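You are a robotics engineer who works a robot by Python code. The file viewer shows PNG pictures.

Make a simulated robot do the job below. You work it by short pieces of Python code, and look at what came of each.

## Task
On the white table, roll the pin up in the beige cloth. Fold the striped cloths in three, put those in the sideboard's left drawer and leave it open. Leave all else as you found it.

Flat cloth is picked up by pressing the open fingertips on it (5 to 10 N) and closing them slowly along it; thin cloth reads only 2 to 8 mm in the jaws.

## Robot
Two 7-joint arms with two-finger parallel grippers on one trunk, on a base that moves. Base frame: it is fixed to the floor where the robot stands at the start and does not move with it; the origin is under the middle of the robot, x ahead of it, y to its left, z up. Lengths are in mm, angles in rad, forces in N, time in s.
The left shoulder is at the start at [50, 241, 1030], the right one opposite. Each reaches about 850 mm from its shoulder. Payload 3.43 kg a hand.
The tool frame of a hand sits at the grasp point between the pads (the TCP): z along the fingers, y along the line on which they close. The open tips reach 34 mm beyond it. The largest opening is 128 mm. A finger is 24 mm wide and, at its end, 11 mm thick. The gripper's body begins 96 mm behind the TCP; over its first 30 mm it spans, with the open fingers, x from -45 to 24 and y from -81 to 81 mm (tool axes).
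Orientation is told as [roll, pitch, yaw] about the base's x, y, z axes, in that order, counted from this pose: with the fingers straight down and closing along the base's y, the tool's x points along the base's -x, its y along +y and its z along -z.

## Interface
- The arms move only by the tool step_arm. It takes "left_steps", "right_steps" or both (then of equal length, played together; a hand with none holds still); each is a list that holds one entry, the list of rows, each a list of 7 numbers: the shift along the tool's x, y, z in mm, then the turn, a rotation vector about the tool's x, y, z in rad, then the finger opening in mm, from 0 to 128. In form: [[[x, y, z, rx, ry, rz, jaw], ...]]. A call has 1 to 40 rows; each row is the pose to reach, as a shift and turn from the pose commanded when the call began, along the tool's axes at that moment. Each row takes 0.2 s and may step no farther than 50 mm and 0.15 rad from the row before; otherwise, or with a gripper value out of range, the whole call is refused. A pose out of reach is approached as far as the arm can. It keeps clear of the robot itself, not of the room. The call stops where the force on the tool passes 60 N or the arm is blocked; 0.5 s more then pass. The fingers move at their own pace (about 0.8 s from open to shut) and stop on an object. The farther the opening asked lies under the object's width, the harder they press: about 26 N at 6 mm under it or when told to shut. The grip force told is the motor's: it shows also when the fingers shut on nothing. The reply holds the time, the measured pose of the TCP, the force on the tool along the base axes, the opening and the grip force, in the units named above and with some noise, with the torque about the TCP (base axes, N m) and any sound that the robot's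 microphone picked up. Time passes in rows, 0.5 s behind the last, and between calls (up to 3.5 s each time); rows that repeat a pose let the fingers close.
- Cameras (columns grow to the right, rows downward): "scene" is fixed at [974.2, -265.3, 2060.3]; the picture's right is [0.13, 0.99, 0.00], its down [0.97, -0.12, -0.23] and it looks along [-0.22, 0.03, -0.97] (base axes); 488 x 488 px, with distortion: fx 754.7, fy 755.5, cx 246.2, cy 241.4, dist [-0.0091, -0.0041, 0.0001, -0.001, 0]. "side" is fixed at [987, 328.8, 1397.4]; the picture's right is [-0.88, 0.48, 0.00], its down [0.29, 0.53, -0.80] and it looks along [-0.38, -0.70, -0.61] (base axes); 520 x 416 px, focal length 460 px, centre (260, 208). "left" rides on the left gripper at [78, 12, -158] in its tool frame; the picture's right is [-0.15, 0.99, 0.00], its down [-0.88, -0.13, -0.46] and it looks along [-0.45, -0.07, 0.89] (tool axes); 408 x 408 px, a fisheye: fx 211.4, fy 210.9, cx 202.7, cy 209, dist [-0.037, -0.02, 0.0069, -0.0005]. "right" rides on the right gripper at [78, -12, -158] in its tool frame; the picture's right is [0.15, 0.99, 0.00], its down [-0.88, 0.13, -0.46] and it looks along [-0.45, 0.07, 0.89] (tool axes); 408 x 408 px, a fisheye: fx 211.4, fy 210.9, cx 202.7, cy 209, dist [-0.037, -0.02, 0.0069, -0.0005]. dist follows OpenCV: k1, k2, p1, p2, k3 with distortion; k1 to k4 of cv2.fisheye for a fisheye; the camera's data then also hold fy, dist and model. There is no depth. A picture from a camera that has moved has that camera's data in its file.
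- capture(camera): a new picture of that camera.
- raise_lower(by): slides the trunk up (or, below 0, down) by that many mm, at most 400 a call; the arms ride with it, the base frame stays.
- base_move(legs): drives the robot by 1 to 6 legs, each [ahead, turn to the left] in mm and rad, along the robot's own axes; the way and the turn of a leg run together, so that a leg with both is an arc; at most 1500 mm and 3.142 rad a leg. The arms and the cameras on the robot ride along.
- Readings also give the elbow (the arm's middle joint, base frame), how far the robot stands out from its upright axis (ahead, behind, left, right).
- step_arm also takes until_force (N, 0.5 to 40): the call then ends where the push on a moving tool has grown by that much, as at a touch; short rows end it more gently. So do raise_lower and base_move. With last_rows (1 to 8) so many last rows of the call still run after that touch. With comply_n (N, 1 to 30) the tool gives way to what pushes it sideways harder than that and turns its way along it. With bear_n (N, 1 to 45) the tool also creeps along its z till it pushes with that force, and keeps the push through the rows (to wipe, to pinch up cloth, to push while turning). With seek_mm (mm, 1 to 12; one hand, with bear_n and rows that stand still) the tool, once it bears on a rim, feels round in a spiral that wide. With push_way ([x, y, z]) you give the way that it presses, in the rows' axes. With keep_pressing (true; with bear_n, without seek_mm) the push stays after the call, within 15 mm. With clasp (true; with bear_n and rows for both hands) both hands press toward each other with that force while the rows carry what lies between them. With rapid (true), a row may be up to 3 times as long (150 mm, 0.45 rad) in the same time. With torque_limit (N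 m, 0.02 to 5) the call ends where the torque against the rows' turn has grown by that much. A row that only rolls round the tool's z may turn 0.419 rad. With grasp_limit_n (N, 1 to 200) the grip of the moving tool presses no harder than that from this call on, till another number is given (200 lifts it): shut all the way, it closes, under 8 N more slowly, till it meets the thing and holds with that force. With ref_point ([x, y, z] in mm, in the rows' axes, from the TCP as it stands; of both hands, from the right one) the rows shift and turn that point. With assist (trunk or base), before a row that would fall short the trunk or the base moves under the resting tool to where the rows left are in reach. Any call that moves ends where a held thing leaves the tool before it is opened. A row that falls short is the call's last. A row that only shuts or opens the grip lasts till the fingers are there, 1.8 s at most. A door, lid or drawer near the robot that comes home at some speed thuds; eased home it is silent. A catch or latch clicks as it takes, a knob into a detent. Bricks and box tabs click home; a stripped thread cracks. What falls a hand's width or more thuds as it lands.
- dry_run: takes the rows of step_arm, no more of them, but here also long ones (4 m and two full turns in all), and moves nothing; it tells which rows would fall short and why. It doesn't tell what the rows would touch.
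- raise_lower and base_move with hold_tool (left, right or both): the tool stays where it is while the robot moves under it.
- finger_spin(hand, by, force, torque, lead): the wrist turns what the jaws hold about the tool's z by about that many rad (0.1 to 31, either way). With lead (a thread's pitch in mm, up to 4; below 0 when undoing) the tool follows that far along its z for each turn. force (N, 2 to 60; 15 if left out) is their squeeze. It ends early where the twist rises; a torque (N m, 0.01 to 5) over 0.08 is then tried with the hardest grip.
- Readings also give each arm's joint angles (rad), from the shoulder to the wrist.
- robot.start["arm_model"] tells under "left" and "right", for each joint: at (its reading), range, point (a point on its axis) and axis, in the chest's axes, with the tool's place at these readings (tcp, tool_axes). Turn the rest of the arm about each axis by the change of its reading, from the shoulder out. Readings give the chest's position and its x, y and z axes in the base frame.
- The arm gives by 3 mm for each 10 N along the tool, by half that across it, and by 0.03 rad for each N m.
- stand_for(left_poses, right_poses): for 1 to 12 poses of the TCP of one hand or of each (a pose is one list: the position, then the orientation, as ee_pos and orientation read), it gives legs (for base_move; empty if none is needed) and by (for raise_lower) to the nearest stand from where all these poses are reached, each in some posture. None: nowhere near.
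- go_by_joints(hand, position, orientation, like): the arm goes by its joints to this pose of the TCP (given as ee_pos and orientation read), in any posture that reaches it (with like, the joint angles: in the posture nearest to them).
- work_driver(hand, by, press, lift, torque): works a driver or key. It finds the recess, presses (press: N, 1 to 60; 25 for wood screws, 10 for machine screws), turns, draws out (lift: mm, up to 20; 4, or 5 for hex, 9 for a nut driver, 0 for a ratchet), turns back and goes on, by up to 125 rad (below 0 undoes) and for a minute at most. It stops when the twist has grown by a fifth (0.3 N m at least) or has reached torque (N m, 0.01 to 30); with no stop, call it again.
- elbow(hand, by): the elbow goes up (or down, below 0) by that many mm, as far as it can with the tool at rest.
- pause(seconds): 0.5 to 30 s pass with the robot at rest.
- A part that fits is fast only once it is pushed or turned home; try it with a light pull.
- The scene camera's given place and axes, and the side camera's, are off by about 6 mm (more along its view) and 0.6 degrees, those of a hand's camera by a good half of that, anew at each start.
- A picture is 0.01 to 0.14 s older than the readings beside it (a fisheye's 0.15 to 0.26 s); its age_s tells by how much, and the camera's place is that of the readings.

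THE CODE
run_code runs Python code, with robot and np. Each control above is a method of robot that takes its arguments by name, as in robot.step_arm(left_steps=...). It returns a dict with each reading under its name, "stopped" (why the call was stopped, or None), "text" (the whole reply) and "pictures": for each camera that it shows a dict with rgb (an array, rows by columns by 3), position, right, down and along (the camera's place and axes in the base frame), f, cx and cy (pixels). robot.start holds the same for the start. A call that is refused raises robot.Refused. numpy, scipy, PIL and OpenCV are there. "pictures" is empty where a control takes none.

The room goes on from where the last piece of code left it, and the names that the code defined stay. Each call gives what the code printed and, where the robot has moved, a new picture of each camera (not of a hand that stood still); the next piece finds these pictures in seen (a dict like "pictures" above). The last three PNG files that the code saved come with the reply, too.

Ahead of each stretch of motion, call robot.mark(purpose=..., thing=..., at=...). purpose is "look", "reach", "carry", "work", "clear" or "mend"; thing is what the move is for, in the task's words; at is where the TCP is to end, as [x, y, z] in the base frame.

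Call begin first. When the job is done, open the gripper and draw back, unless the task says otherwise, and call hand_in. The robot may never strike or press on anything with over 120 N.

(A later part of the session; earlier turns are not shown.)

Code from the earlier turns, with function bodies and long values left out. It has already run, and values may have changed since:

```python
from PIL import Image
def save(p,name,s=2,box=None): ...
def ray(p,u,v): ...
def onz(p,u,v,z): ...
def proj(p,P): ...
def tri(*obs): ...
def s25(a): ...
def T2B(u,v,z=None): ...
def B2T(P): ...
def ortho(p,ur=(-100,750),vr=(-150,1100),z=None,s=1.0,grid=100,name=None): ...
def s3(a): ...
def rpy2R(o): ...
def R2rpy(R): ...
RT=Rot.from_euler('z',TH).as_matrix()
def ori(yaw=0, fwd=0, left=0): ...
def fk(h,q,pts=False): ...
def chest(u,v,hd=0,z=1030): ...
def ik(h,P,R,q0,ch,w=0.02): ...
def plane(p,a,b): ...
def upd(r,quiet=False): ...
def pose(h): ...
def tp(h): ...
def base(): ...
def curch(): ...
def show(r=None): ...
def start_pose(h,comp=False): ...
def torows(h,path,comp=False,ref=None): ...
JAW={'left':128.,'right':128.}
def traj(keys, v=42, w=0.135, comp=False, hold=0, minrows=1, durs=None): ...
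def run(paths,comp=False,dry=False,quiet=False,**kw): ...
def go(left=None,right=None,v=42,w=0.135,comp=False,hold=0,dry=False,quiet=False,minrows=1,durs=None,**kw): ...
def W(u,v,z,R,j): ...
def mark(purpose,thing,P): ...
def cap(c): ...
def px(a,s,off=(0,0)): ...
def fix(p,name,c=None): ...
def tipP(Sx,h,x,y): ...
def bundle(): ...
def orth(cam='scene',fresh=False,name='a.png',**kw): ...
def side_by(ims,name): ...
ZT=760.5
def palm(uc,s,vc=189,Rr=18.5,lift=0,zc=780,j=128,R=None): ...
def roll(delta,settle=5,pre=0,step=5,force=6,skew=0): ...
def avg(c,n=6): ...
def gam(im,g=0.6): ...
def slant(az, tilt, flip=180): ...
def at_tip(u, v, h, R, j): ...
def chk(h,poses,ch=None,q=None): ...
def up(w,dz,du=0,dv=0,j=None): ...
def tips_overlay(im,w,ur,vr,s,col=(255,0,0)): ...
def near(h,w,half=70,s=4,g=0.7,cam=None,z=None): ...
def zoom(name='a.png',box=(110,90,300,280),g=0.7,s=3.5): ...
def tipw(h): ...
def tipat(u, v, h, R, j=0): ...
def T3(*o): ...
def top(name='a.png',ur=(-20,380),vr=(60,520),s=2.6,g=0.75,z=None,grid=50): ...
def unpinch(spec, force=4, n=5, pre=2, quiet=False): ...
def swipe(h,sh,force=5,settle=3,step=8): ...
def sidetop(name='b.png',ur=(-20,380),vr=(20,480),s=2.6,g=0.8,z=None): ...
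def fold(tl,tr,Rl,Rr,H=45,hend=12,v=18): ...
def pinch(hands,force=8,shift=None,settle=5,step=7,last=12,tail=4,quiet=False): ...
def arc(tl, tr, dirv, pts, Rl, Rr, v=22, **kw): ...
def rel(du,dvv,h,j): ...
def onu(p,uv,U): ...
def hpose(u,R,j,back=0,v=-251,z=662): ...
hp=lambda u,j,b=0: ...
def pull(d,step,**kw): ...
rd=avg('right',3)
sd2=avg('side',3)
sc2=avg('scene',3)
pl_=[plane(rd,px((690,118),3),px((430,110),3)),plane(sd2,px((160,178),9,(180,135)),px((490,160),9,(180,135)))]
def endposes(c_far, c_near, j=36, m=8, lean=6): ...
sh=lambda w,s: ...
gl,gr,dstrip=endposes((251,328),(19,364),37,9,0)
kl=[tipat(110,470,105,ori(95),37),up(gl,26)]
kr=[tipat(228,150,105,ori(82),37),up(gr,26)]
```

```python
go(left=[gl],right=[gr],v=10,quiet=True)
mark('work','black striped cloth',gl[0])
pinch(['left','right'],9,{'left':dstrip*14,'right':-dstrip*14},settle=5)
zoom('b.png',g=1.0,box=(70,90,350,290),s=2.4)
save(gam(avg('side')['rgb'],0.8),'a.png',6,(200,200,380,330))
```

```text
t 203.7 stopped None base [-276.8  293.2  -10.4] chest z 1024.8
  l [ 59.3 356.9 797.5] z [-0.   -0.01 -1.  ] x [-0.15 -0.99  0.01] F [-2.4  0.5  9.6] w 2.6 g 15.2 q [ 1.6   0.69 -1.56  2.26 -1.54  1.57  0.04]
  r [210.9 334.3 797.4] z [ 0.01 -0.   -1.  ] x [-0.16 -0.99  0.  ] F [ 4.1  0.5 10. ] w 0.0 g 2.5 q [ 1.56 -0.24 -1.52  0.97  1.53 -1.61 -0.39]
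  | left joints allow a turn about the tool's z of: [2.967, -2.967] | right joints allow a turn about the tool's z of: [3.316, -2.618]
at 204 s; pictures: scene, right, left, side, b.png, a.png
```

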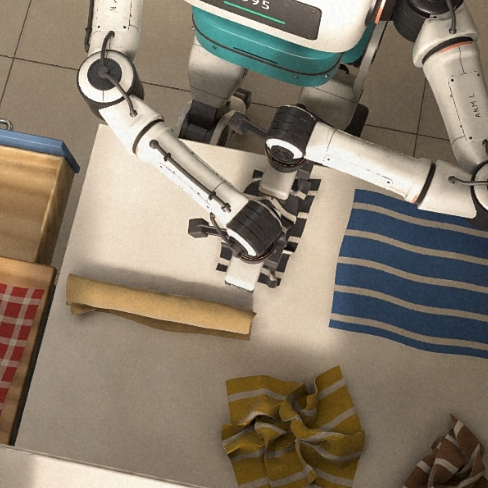

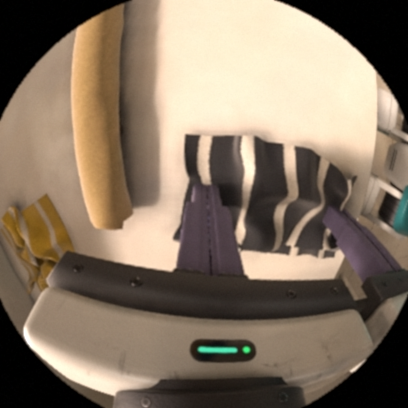

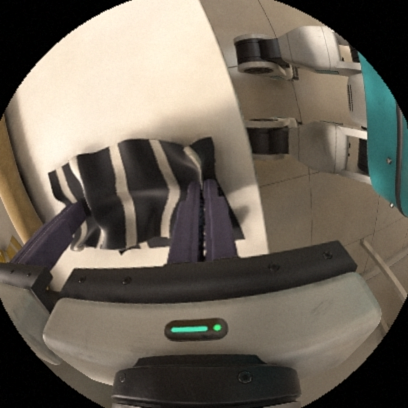

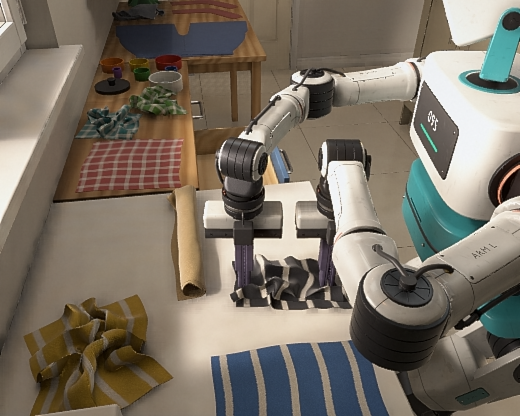

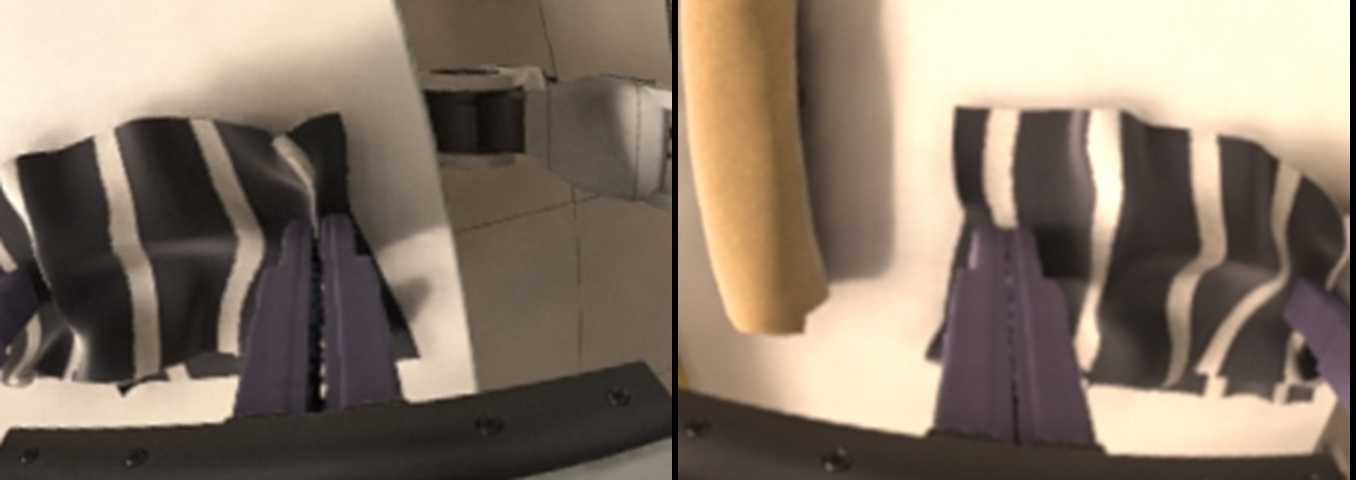

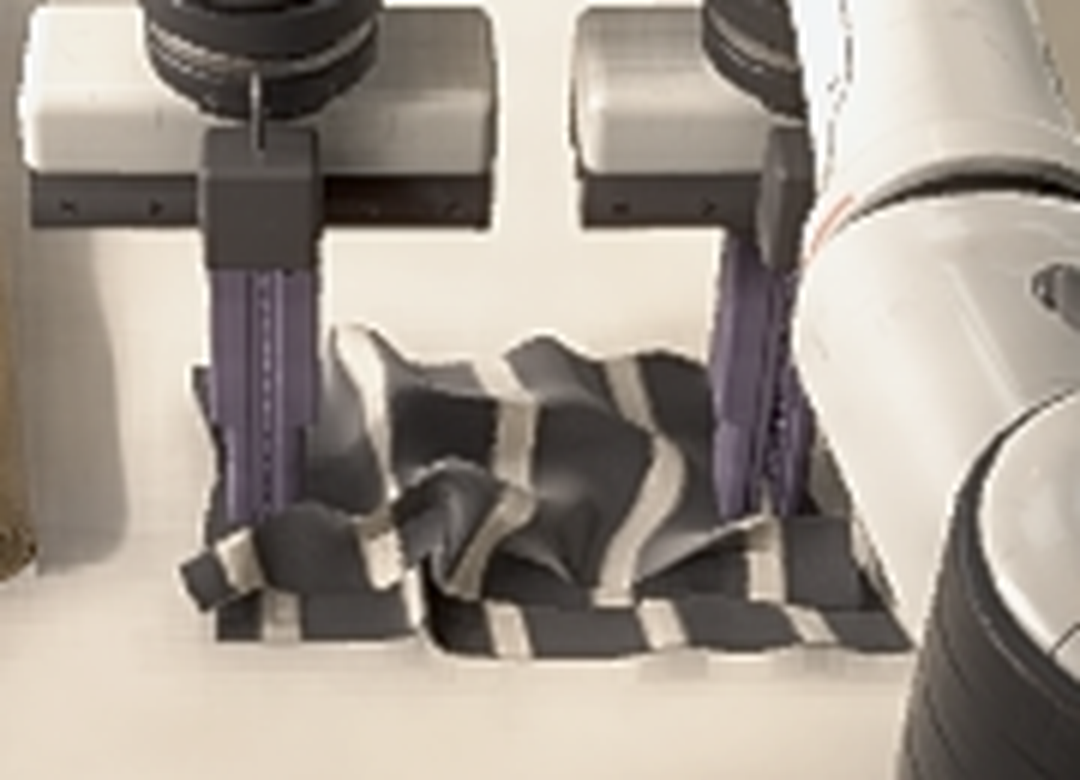

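```python
mark('mend','black striped cloth',gl[0])
unpinch({'left':(34,-dstrip*13),'right':(0.0,dstrip*33)},6,n=6,pre=1)
RFr=ori(-8+180);
go(left=[up((*pose('left'),34),24),tipat(50,385,62,ori(70),50)],right=[up((*pose('right'),0),24),tipat(235,320,62,ori(92),50)],v=22,comp=True,durs=[2,0])
top('c.png',vr=(180,500),ur=(-20,340),s=3);
zoom('b.png',g=1.0,box=(70,90,350,290),s=2.4)
save(gam(avg('side')['rgb'],0.8),'a.png',6,(200,200,380,330))
```

```text
t 205.8 stopped None base [-276.8  293.1  -10.4] chest z 1024.7
  l [ 48.2 358.8 797.6] z [ 0.   -0.01 -1.  ] x [-0.15 -0.99  0.01] F [ 3.7 -0.7  6.9] w 33.3 g 0.0 q [ 1.6   0.69 -1.56  2.31 -1.54  1.57  0.08]
  r [241.6 330.2 797.6] z [-0.  0. -1.] x [-0.16 -0.99  0.  ] F [-4.3  1.1  6.6] w 0.0 g 1.1 q [ 1.56 -0.32 -1.51  0.73  1.52 -1.61 -0.55]
  | left joints allow a turn about the tool's z of: [2.967, -2.793] | right joints allow a turn about the tool's z of: [3.491, -2.443]
t 207.2 stopped None base [-276.8  293.2  -10.4] chest z 1024.7
  l [ 49.9 386.3 856.7] z [-0. -0. -1.] x [-0.35 -0.94  0.  ] F [-0.  -1.4 -1.8] w 50.3 g 0.1 q [ 1.69  0.78 -1.42  2.33 -1.35  1.68 -0.18]
  r [234.6 319.2 856.3] z [ 0. -0. -1.] x [ 0.03 -1.    0.  ] F [ 0.8  0.2 -1. ] w 50.3 g 0.1 q [ 1.65 -0.26 -1.44  0.83  1.55 -1.71 -0.69]
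  | left joints allow a turn about the tool's z of: [2.793, -3.665] | right joints allow a turn about the tool's z of: [3.665, -2.269]
at 207 s; pictures: scene, right, left, side, c.png, b.png, a.png
```

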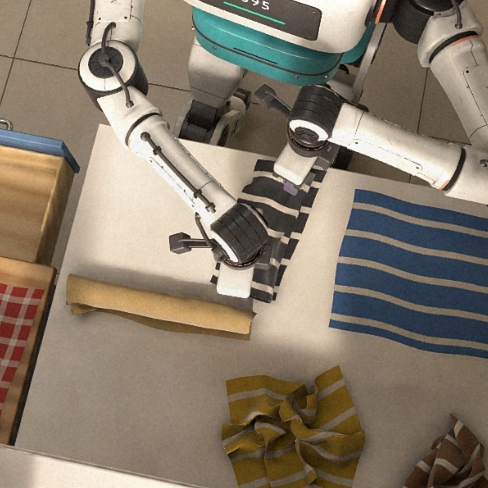

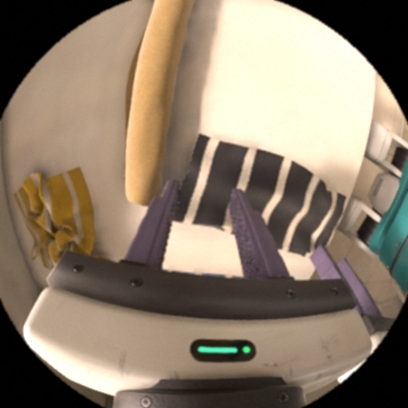

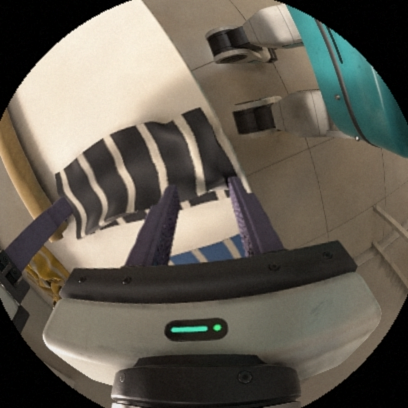

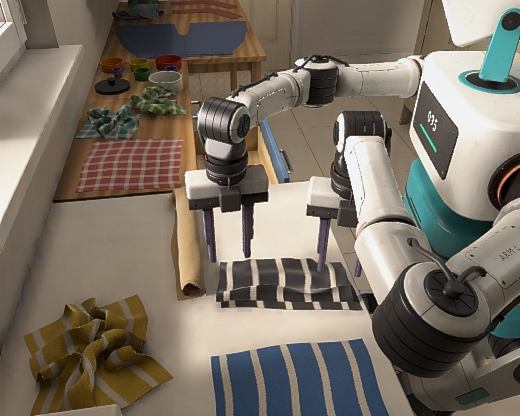

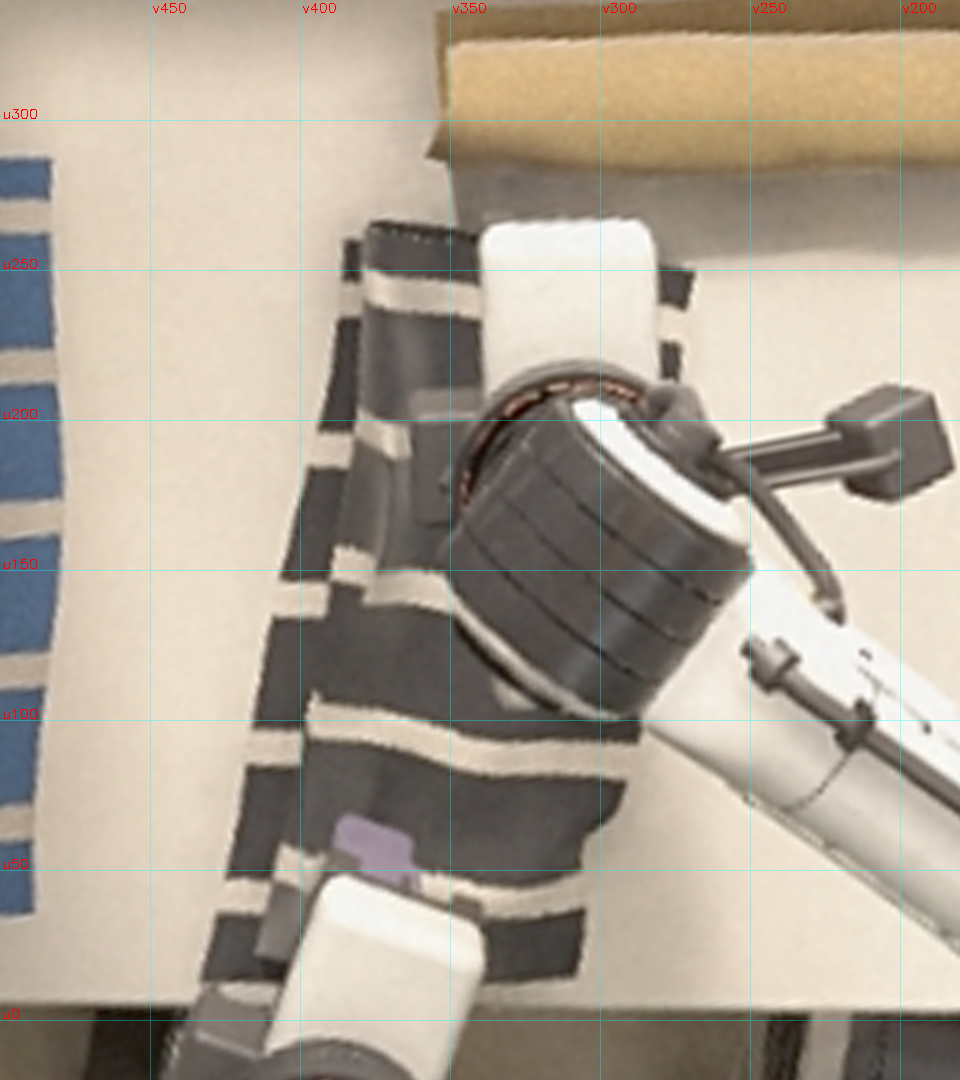

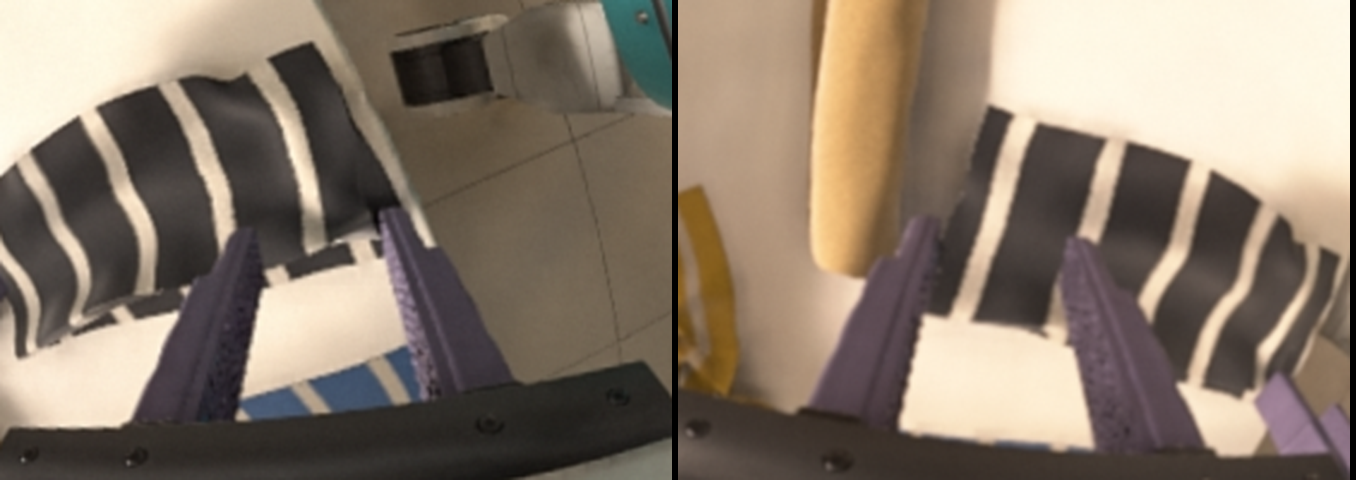

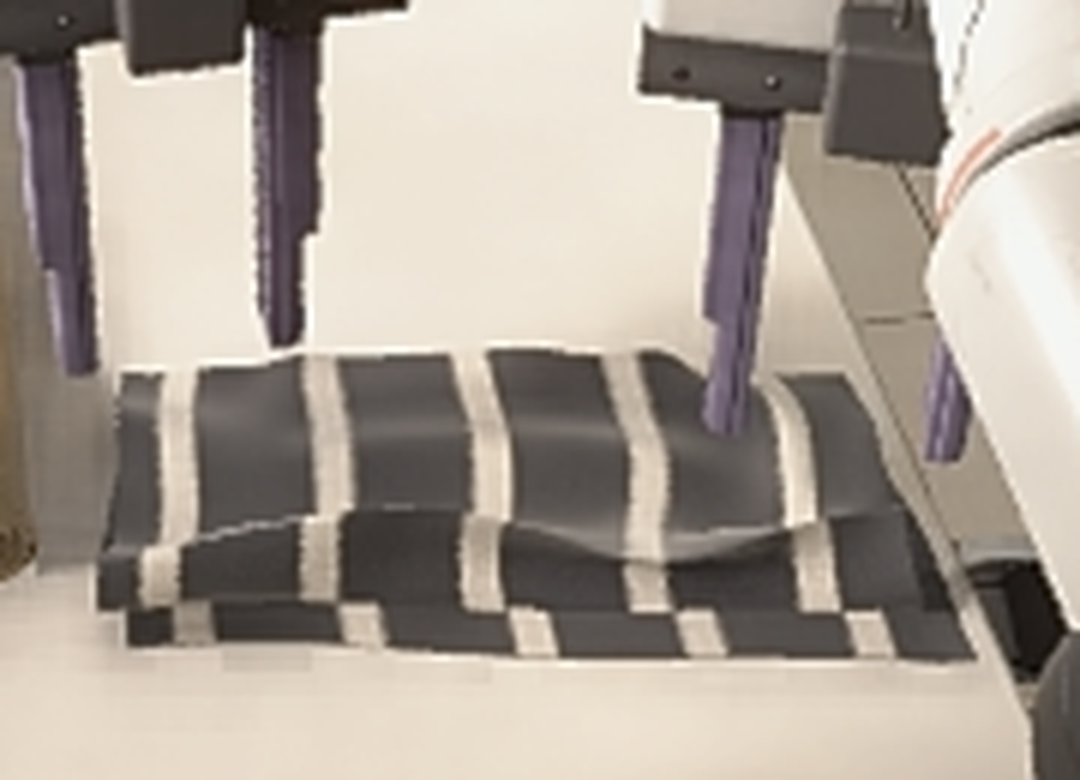

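```python
p=cap('scene'); save(p,'scene.png',2)
p2=cap('side'); save(p2,'side.png',2)
show()
```

```text
t 207.2 stopped None base [-276.8  293.2  -10.4] chest z 1024.7
  l [ 49.9 386.3 856.7] z [-0. -0. -1.] x [-0.35 -0.94  0.  ] F [-0.  -1.4 -1.8] w 50.3 g 0.1 q [ 1.69  0.78 -1.42  2.33 -1.35  1.68 -0.18]
  r [234.6 319.2 856.3] z [ 0. -0. -1.] x [ 0.03 -1.    0.  ] F [ 0.8  0.2 -1. ] w 50.3 g 0.1 q [ 1.65 -0.26 -1.44  0.83  1.55 -1.71 -0.69]
at 207 s; pictures: scene.png, side.png
```

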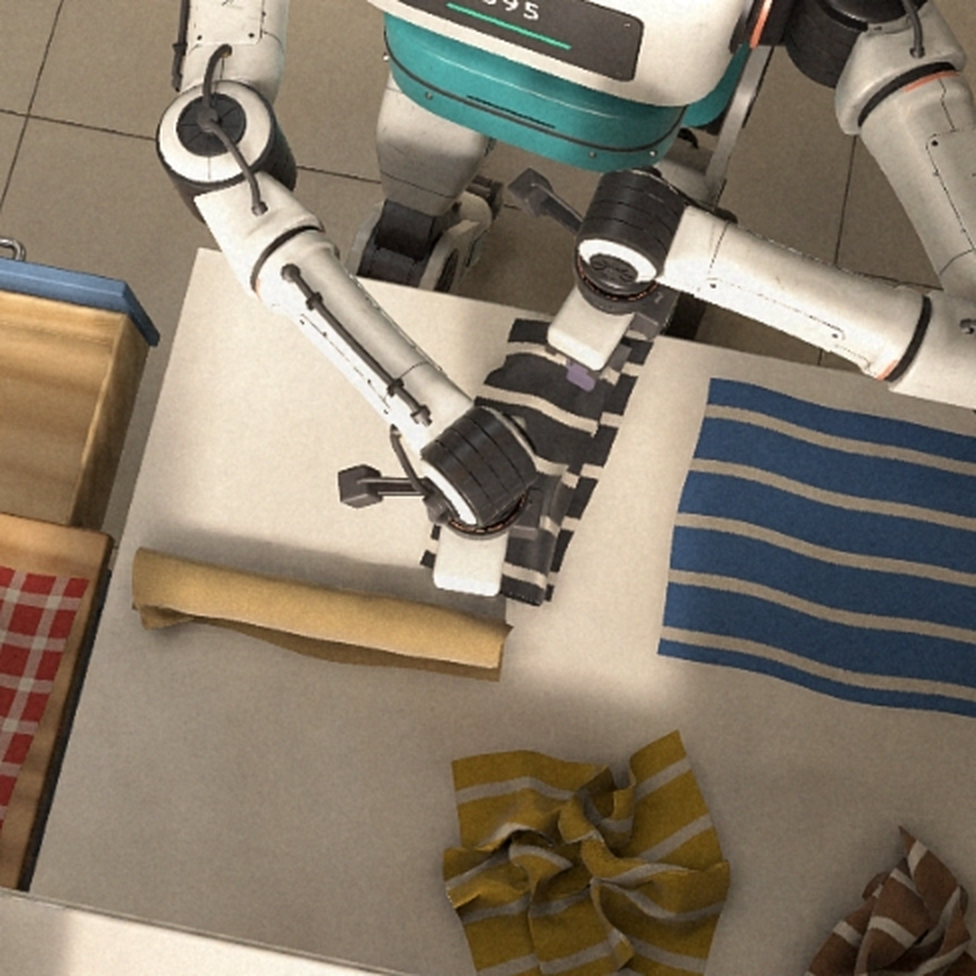

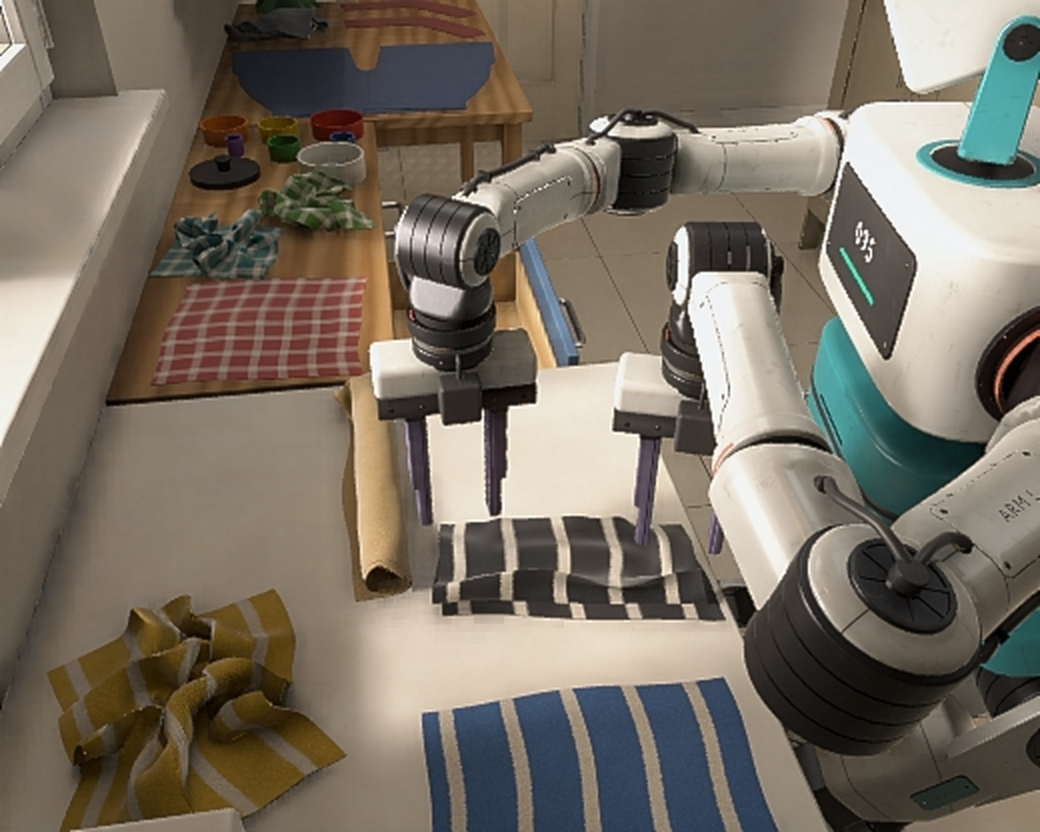

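```python
sidetop('b.png',ur=(-20,380),vr=(200,520),s=2.6,z=ZT+4)
Rp=ori(-9); Rd=ori(-90)
q=chk('right',[W(135,346,850,Rp,64),W(135,346,798,Rp,64),W(135,346,900,Rp,0),W(140,50,900,ori(-50),0),W(165,-250,860,Rd,0),W(165,-250,634,Rd,0)])
q=chk('right',[W(125,-250,634,Rd,0),W(184,-250,634,Rd,0),W(230,-250,634,ori(-90,18),0)],q=q)
chk('left',[W(120,600,900,ori(120),50)])
print([j['range'] for j in robot.start['arm_model']['right']['joints']] if 'joints' in robot.start['arm_model']['right'] else robot.start['arm_model']['right'])
```

```text
r [135. 346. 850.] [ 1.63 -0.16 -1.44  1.33  1.6  -1.7   1.47] err 0 0.0 elbow [  40.   64. 1045.]
r [135. 346. 798.] [ 1.55 -0.15 -1.51  1.35  1.53 -1.63  1.47] err 0 0.0 elbow [  40.   61. 1018.]
r [135. 346. 900.] [ 1.72 -0.18 -1.37  1.28  1.66 -1.78  1.45] err 0 0.0 elbow [  36.   69. 1072.]
r [140.  50. 900.] [ 1.66  0.66 -1.34  1.74  1.69 -1.84  1.79] err 0 0.0 elbow [ -51. -167. 1053.]
r [ 165. -250.  860.] [ 1.63  0.98 -1.42  1.15  1.52 -1.77  1.56] err 0 0.0 elbow [-129. -226. 1038.]
r [ 165. -250.  634.] [ 1.22  0.91 -1.49  1.03  1.49 -1.29  1.51] err 0 0.0 elbow [-121. -213.  955.]
r [ 125. -250.  634.] [ 1.19  1.05 -1.5   1.24  1.48 -1.26  1.58] err 0 0.0 elbow [-161. -233.  962.]
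r [ 184. -250.  634.] [ 1.23  0.83 -1.49  0.9   1.49 -1.3   1.46] err 0 0.0 elbow [-101. -199.  952.]
r [ 230. -250.  634.] [ 1.16  0.92 -1.43  1.05  1.47 -0.97  1.5 ] err 0 0.0 elbow [-128. -214.  945.]
l [120. 600. 900.] [ 1.76  1.43 -1.37  2.13 -1.34  1.88 -0.13] err 0 0.0 elbow [ -68.  814. 1040.]
{'at': [-0.09111, 1.97187, 0.26564, 1.81898, 1.9991, -1.62333, 0.33214], 'range': [[-1.15192, 2.96706], [-0.40143, 2.56563], [-2.56563, 2.56563], [0.03491, 2.51327], [-2.86234, 2.86234], [-2.00713, 2.00713], [-3.00197, 3.00197]], 'point': [[50.0, -176.8, 0.0], [50.0, -241.2, 0.0], [53.3, -326.8, 36.2], [80.7, -524.5, 123.6], [176.8, -510.6, 136.9], [369.4, -444.2, 147.7], [369.4, -444.2, 92.7]], 'axis': [[0.0, -1.0, 0.0], [-0.9959, 0.0, 0.091], [0.0355, -0.9206, 0.3888], [-0.1806, 0.3768, 0.9085], [0.9441, 0.3255, 0.0526], [0.3259, -0.9454, -0.0003], [-0.0001, 0.0003, -1.0]], 'slides': [False, False, False, False, False, False, False], 'tcp': [369.4, -444.1, -88.3], 'tool_axes': [[-1.0, 0.0001, 0.0001], [0.0001, 1.0, 0.0003], [-0.0001, 0.0003, -1.0]]}
at 207 s; pictures: b.png
```

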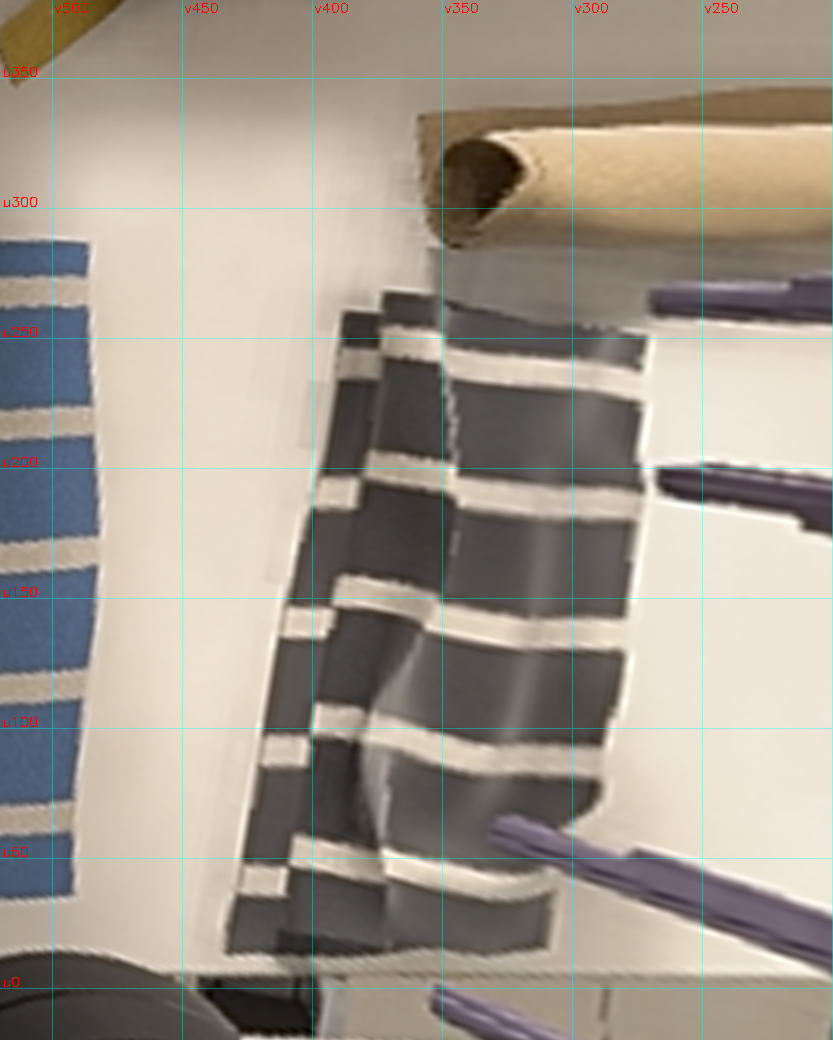

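```python
wR=W(135,344,818,Rp,66)
mark('reach','black striped cloth',wR[0])
go(left=[W(70,520,890,ori(100),46),W(150,620,900,ori(140),40)],right=[W(195,325,862,ori(55),58),wR])
im=near('right',wR,half=100,s=4,z=ZT+4); im.save('a.png') if hasattr(im,'save') else Image.fromarray(im).save('a.png')
save(cap('side'),'side.png',2)
```

```text
t 210.9 stopped None base [-276.8  293.1  -10.4] chest z 1022.8
  l [149.4 619.6 901.5] z [-0.  0. -1.] x [ 0.77 -0.64 -0.  ] F [-0.6 -0.  -1. ] w 41.4 g 0.1 q [ 1.79  1.41 -1.42  2.   -1.38  1.89  0.11]
  r [135.5 344.3 817.5] z [ 0. -0. -1.] x [-0.99  0.16 -0.  ] F [0.6 1.  1.2] w 65.1 g 0.0 q [ 1.59 -0.15 -1.49  1.35  1.57 -1.65  1.48]
  | left joints allow a turn about the tool's z of: [2.967, -2.793] | right joints allow a turn about the tool's z of: [1.396, -4.363]
at 211 s; pictures: scene, right, left, side, a.png, side.png
```

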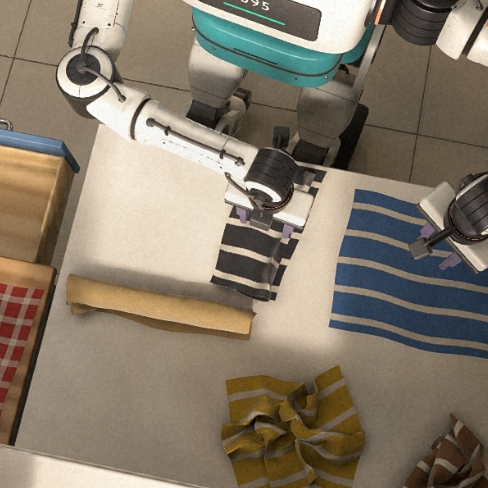

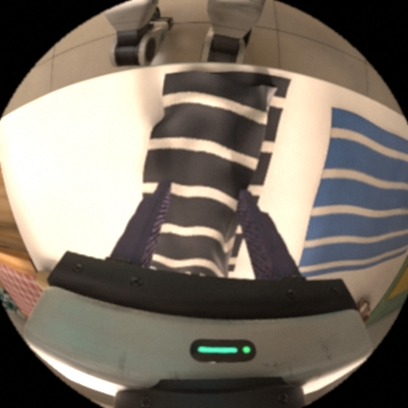

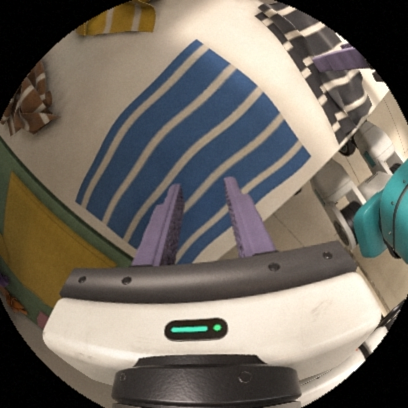

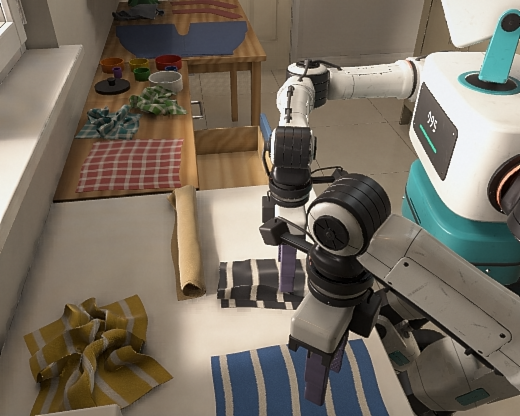

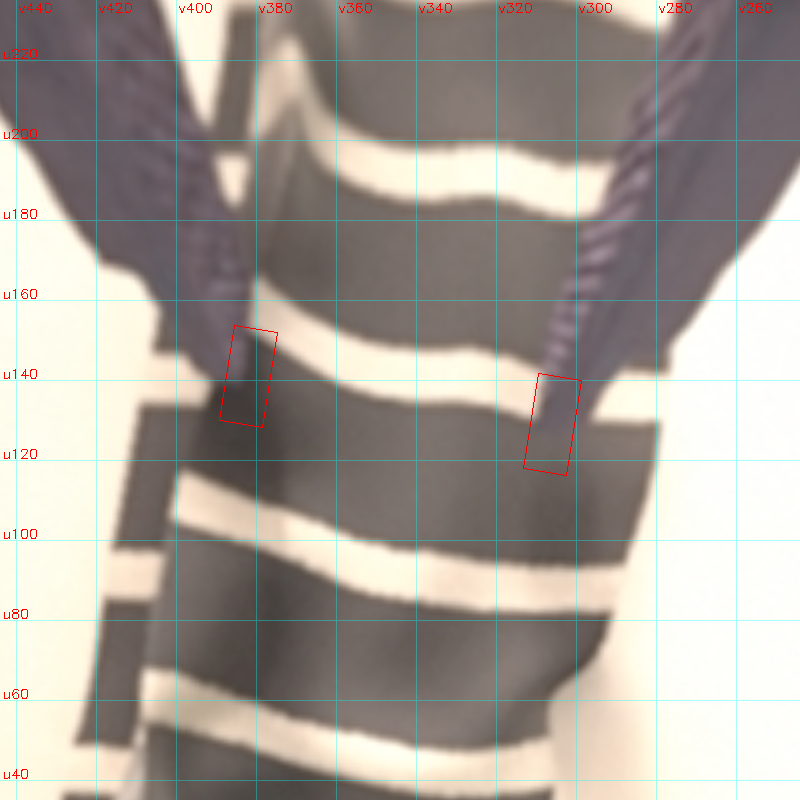

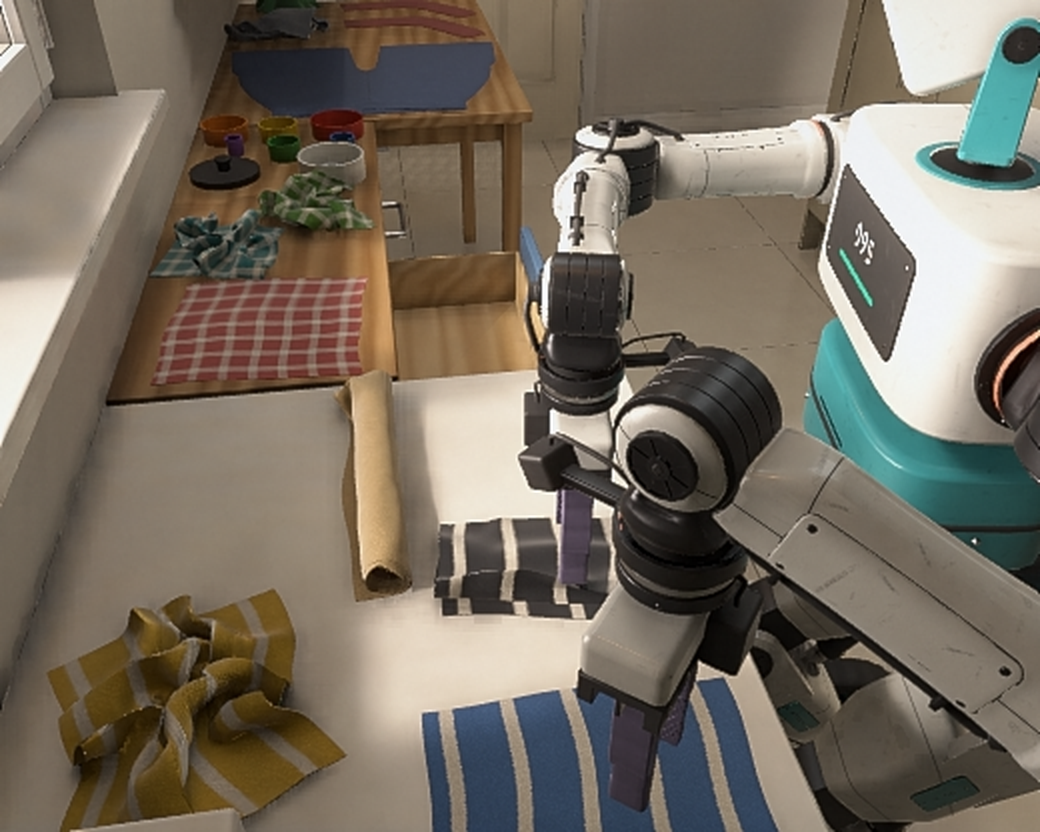

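```python
w=W(135,343,800,Rp,58)
mark('reach','black striped cloth',w[0])
go(right=[w],v=14,comp=True)
pinch(['right'],force=13,step=6,settle=5)
im=avg('right',3); save(im,'a.png',2)
save(cap('side'),'side.png',3,(180,200,380,340))
```

```text
t 211.9 stopped None base [-276.8  293.1  -10.4] chest z 1022.8
  l [149.1 619.7 901.4] z [-0.  0. -1.] x [ 0.77 -0.64 -0.  ] F [-0.6  0.1 -0.9] w 41.4 g 0.1 q [ 1.79  1.41 -1.42  2.   -1.38  1.89  0.11]
  r [135.3 343.5 800.9] z [ 0.  0. -1.] x [-0.99  0.16 -0.  ] F [ 0.6 -0.4  1.3] w 57.4 g 0.0 q [ 1.56 -0.14 -1.51  1.36  1.54 -1.63  1.48]
  | right joints allow a turn about the tool's z of: [1.571, -4.363]
t 217.0 stopped stopped in row 12 (right hand): the held thing left the tool; the commanded pose is now the measured one base [-276.8  293.1  -10.4] chest z 1022.5
  l [149.4 619.6 901.2] z [-0.  0. -1.] x [ 0.77 -0.64 -0.  ] F [-0.8  0.5 -0.6] w 41.4 g 0.1 q [ 1.79  1.41 -1.42  2.   -1.38  1.89  0.11]
  r [136.9 345.  797.8] z [ 0.    0.02 -1.  ] x [-0.99  0.15 -0.  ] F [-0.   1.   2.8] w 15.5 g 2.4 q [ 1.55 -0.14 -1.51  1.36  1.53 -1.61  1.47]
  | right joints allow a turn about the tool's z of: [1.571, -4.363] | stopped in row 12 (right hand): the held thing left the tool; the commanded pose is now the measured one
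at 217 s; pictures: scene, right, side, a.png, side.png
```

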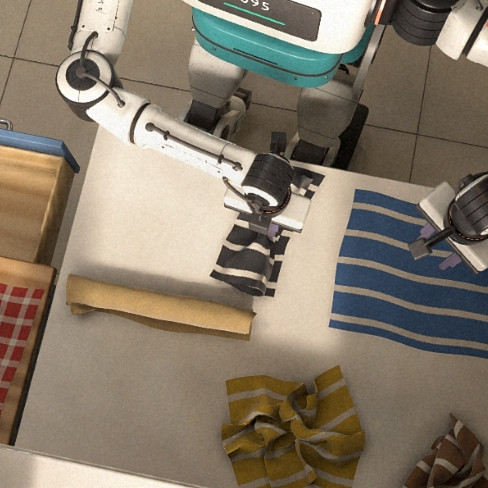

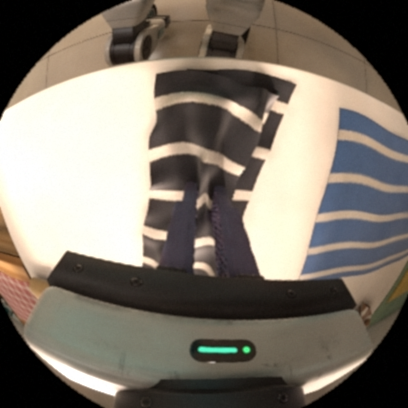

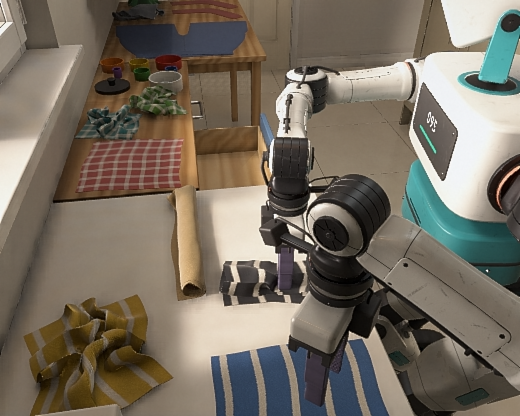

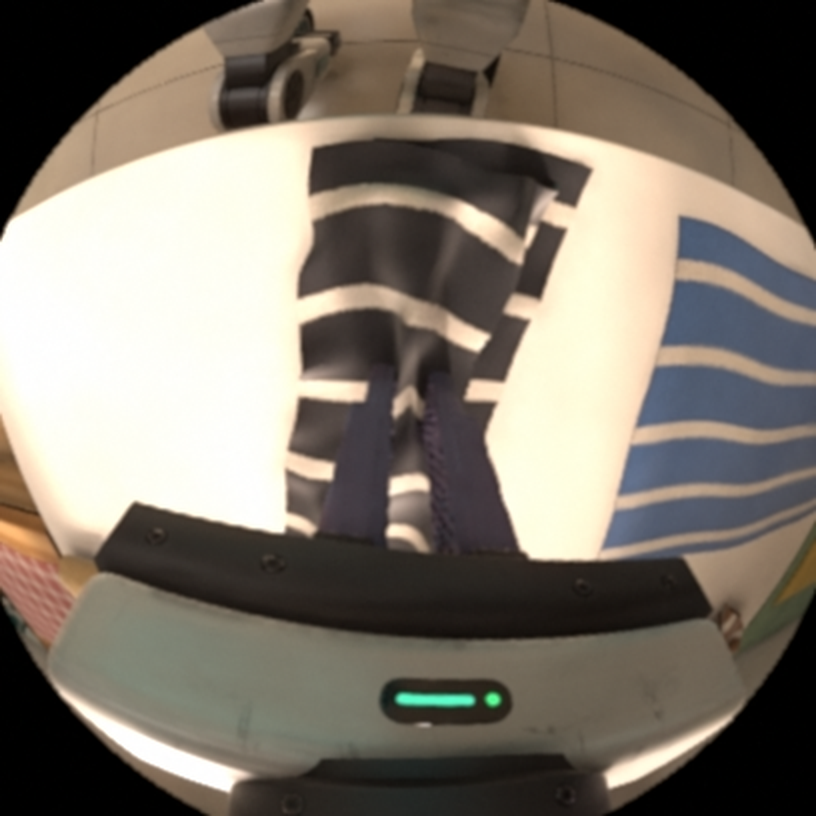

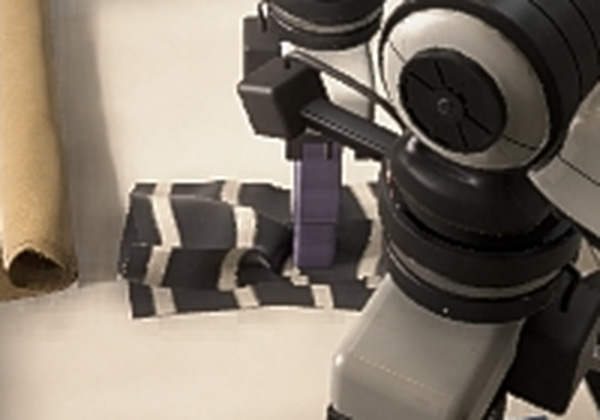

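```python
JAW['right']=15.5
upd(robot.step_arm(right_steps=[[[0,0,0,0,0,0,15.5]]*2+[[0,0,0,0,0,0,0.]]*4],bear_n=8)); JAW['right']=0.
im=avg('right',3); save(im,'a.png',2)
```

```text
t 219.4 stopped None base [-276.8  293.1  -10.4] chest z 1022.8
  l [149.2 619.5 901.3] z [-0.  0. -1.] x [ 0.77 -0.64 -0.  ] F [-0.7  0.4 -0.7] w 41.4 g 0.1 q [ 1.79  1.41 -1.42  2.   -1.38  1.89  0.11]
  r [136.8 344.9 797.4] z [ 0.01  0.02 -1.  ] x [-0.99  0.16 -0.  ] F [ 1.4 -0.6  8.9] w 6.7 g 22.2 q [ 1.54 -0.14 -1.51  1.36  1.53 -1.61  1.47]
  | right joints allow a turn about the tool's z of: [1.571, -4.363]
at 219 s; pictures: scene, right, side, a.png
```

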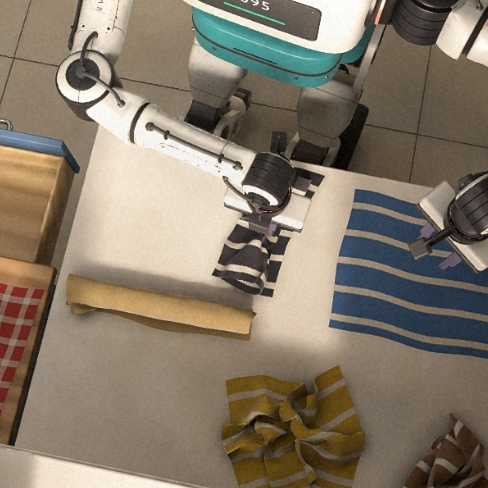

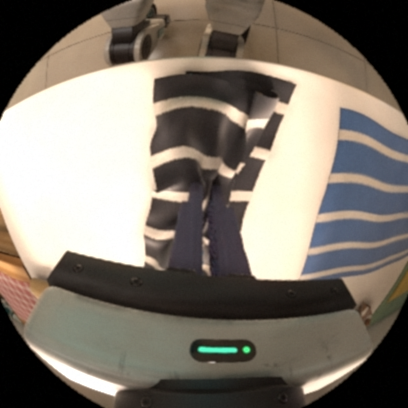

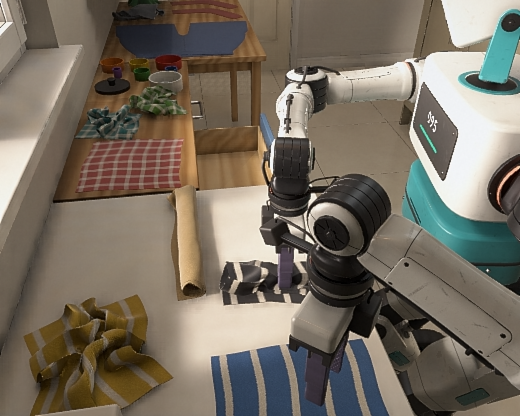

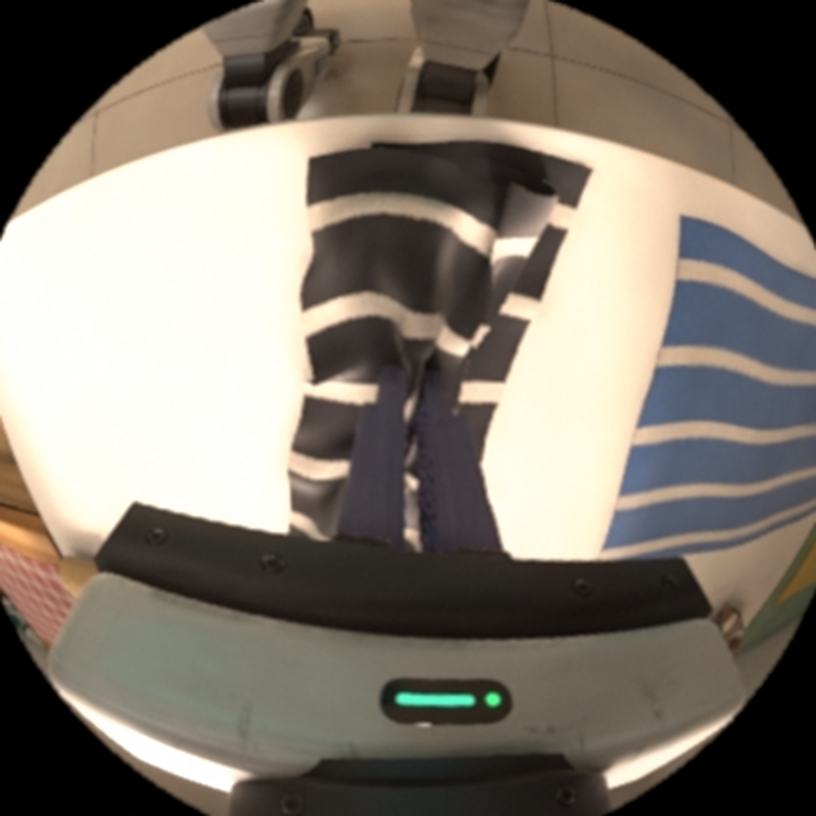

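```python
mark('carry','black striped cloth',T2B(165,-250,634))
go(right=[W(137,340,860,Rp,0)],v=20)
im=avg('right',3); save(im,'a.png',2)
save(avg('side',3),'side.png',4,(180,200,380,340))
```

```text
t 220.8 stopped None base [-276.8  293.1  -10.4] chest z 1022.8
  l [149.5 619.5 901.2] z [-0.  0. -1.] x [ 0.77 -0.64 -0.  ] F [-0.6  0.4  0. ] w 41.4 g 0.0 q [ 1.79  1.41 -1.42  2.   -1.38  1.89  0.11]
  r [136.7 340.2 856.7] z [-0.01 -0.   -1.  ] x [-0.99  0.16  0.  ] F [ 0.6 -0.8 -2.2] w 6.7 g 21.4 q [ 1.64 -0.15 -1.42  1.32  1.6  -1.73  1.46]
  | right joints allow a turn about the tool's z of: [1.571, -4.363]
at 221 s; pictures: scene, right, side, a.png, side.png
```

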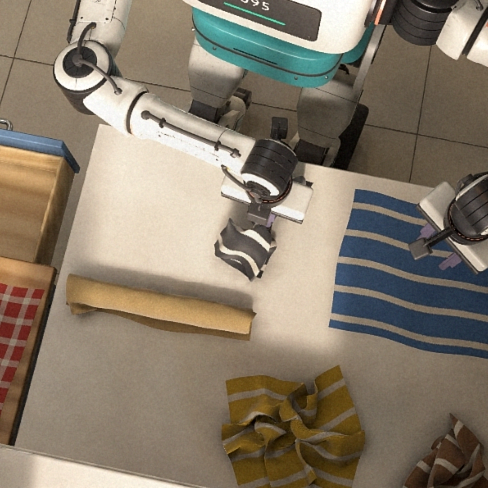

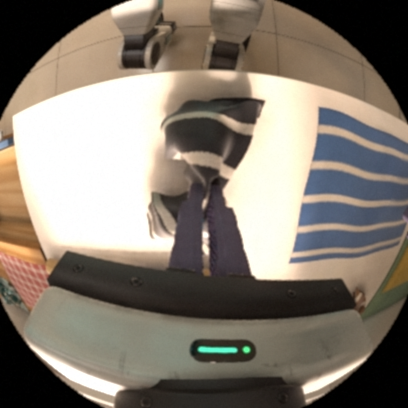

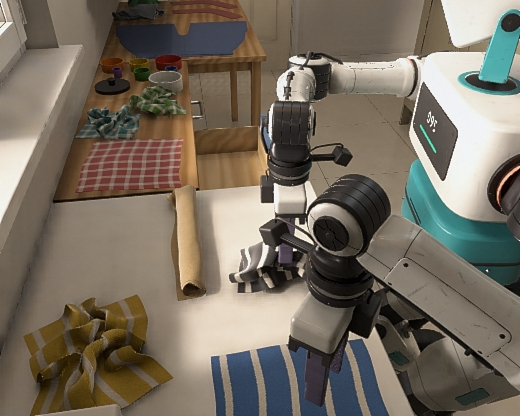

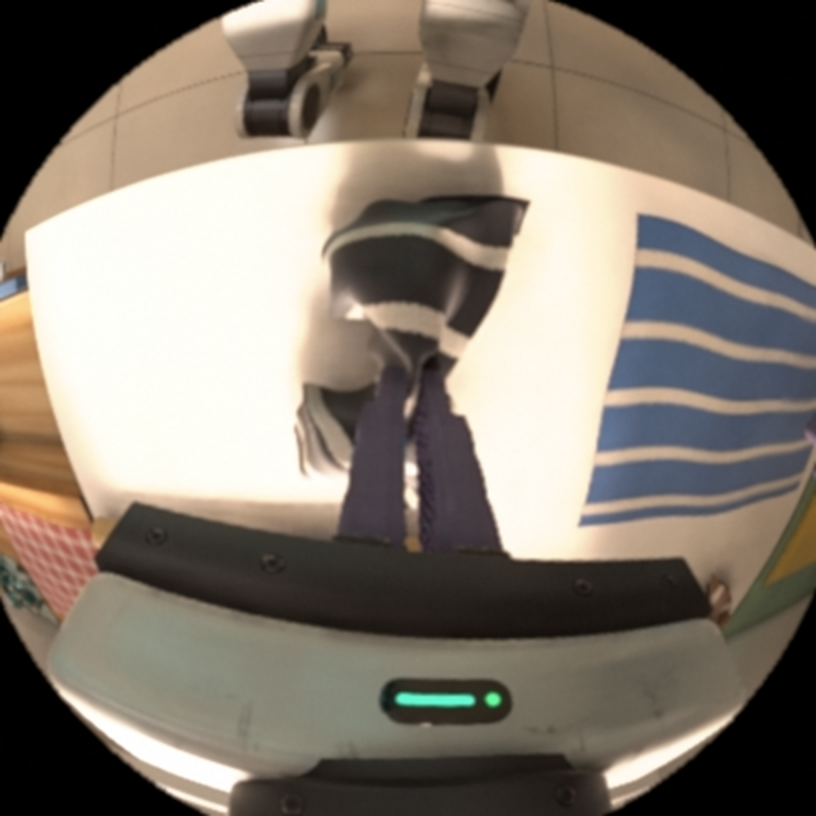

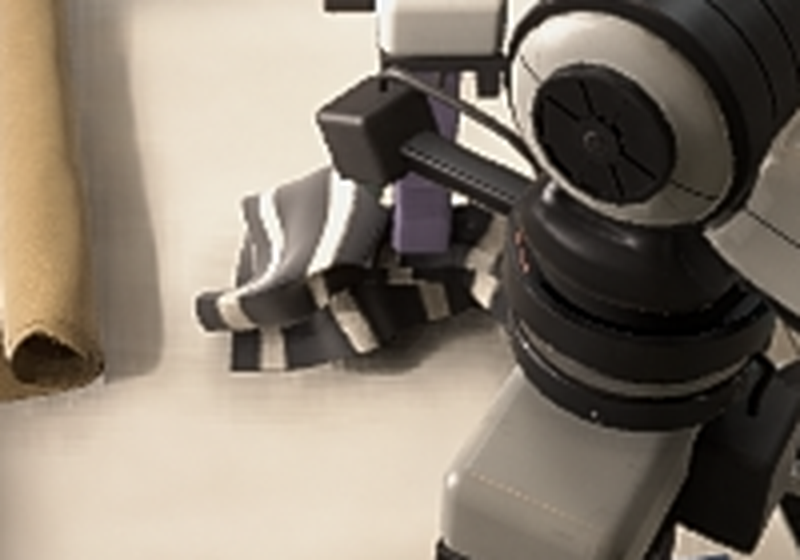

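```python
go(right=[W(137,300,915,ori(-14),0),W(140,170,930,ori(-32),0)],v=28)
im=avg('right',3); save(im,'a.png',2)
save(avg('side',3),'side.png',4,(180,130,380,300))
```

```text
t 223.4 stopped None base [-276.8  293.1  -10.4] chest z 1022.9
  l [149.5 619.7 901. ] z [-0.  0. -1.] x [ 0.77 -0.64 -0.  ] F [-0.4  1.5 -0.1] w 41.4 g 0.1 q [ 1.79  1.41 -1.42  2.   -1.38  1.89  0.11]
  r [141.3 170.3 929.9] z [-0.  0. -1.] x [-0.85  0.53  0.  ] F [-0.2  1.4 -0.5] w 6.7 g 21.2 q [ 1.83  0.34 -1.44  1.61  1.83 -1.77  1.68]
  | right joints allow a turn about the tool's z of: [1.396, -4.712]
at 224 s; pictures: scene, right, side, a.png, side.png
```

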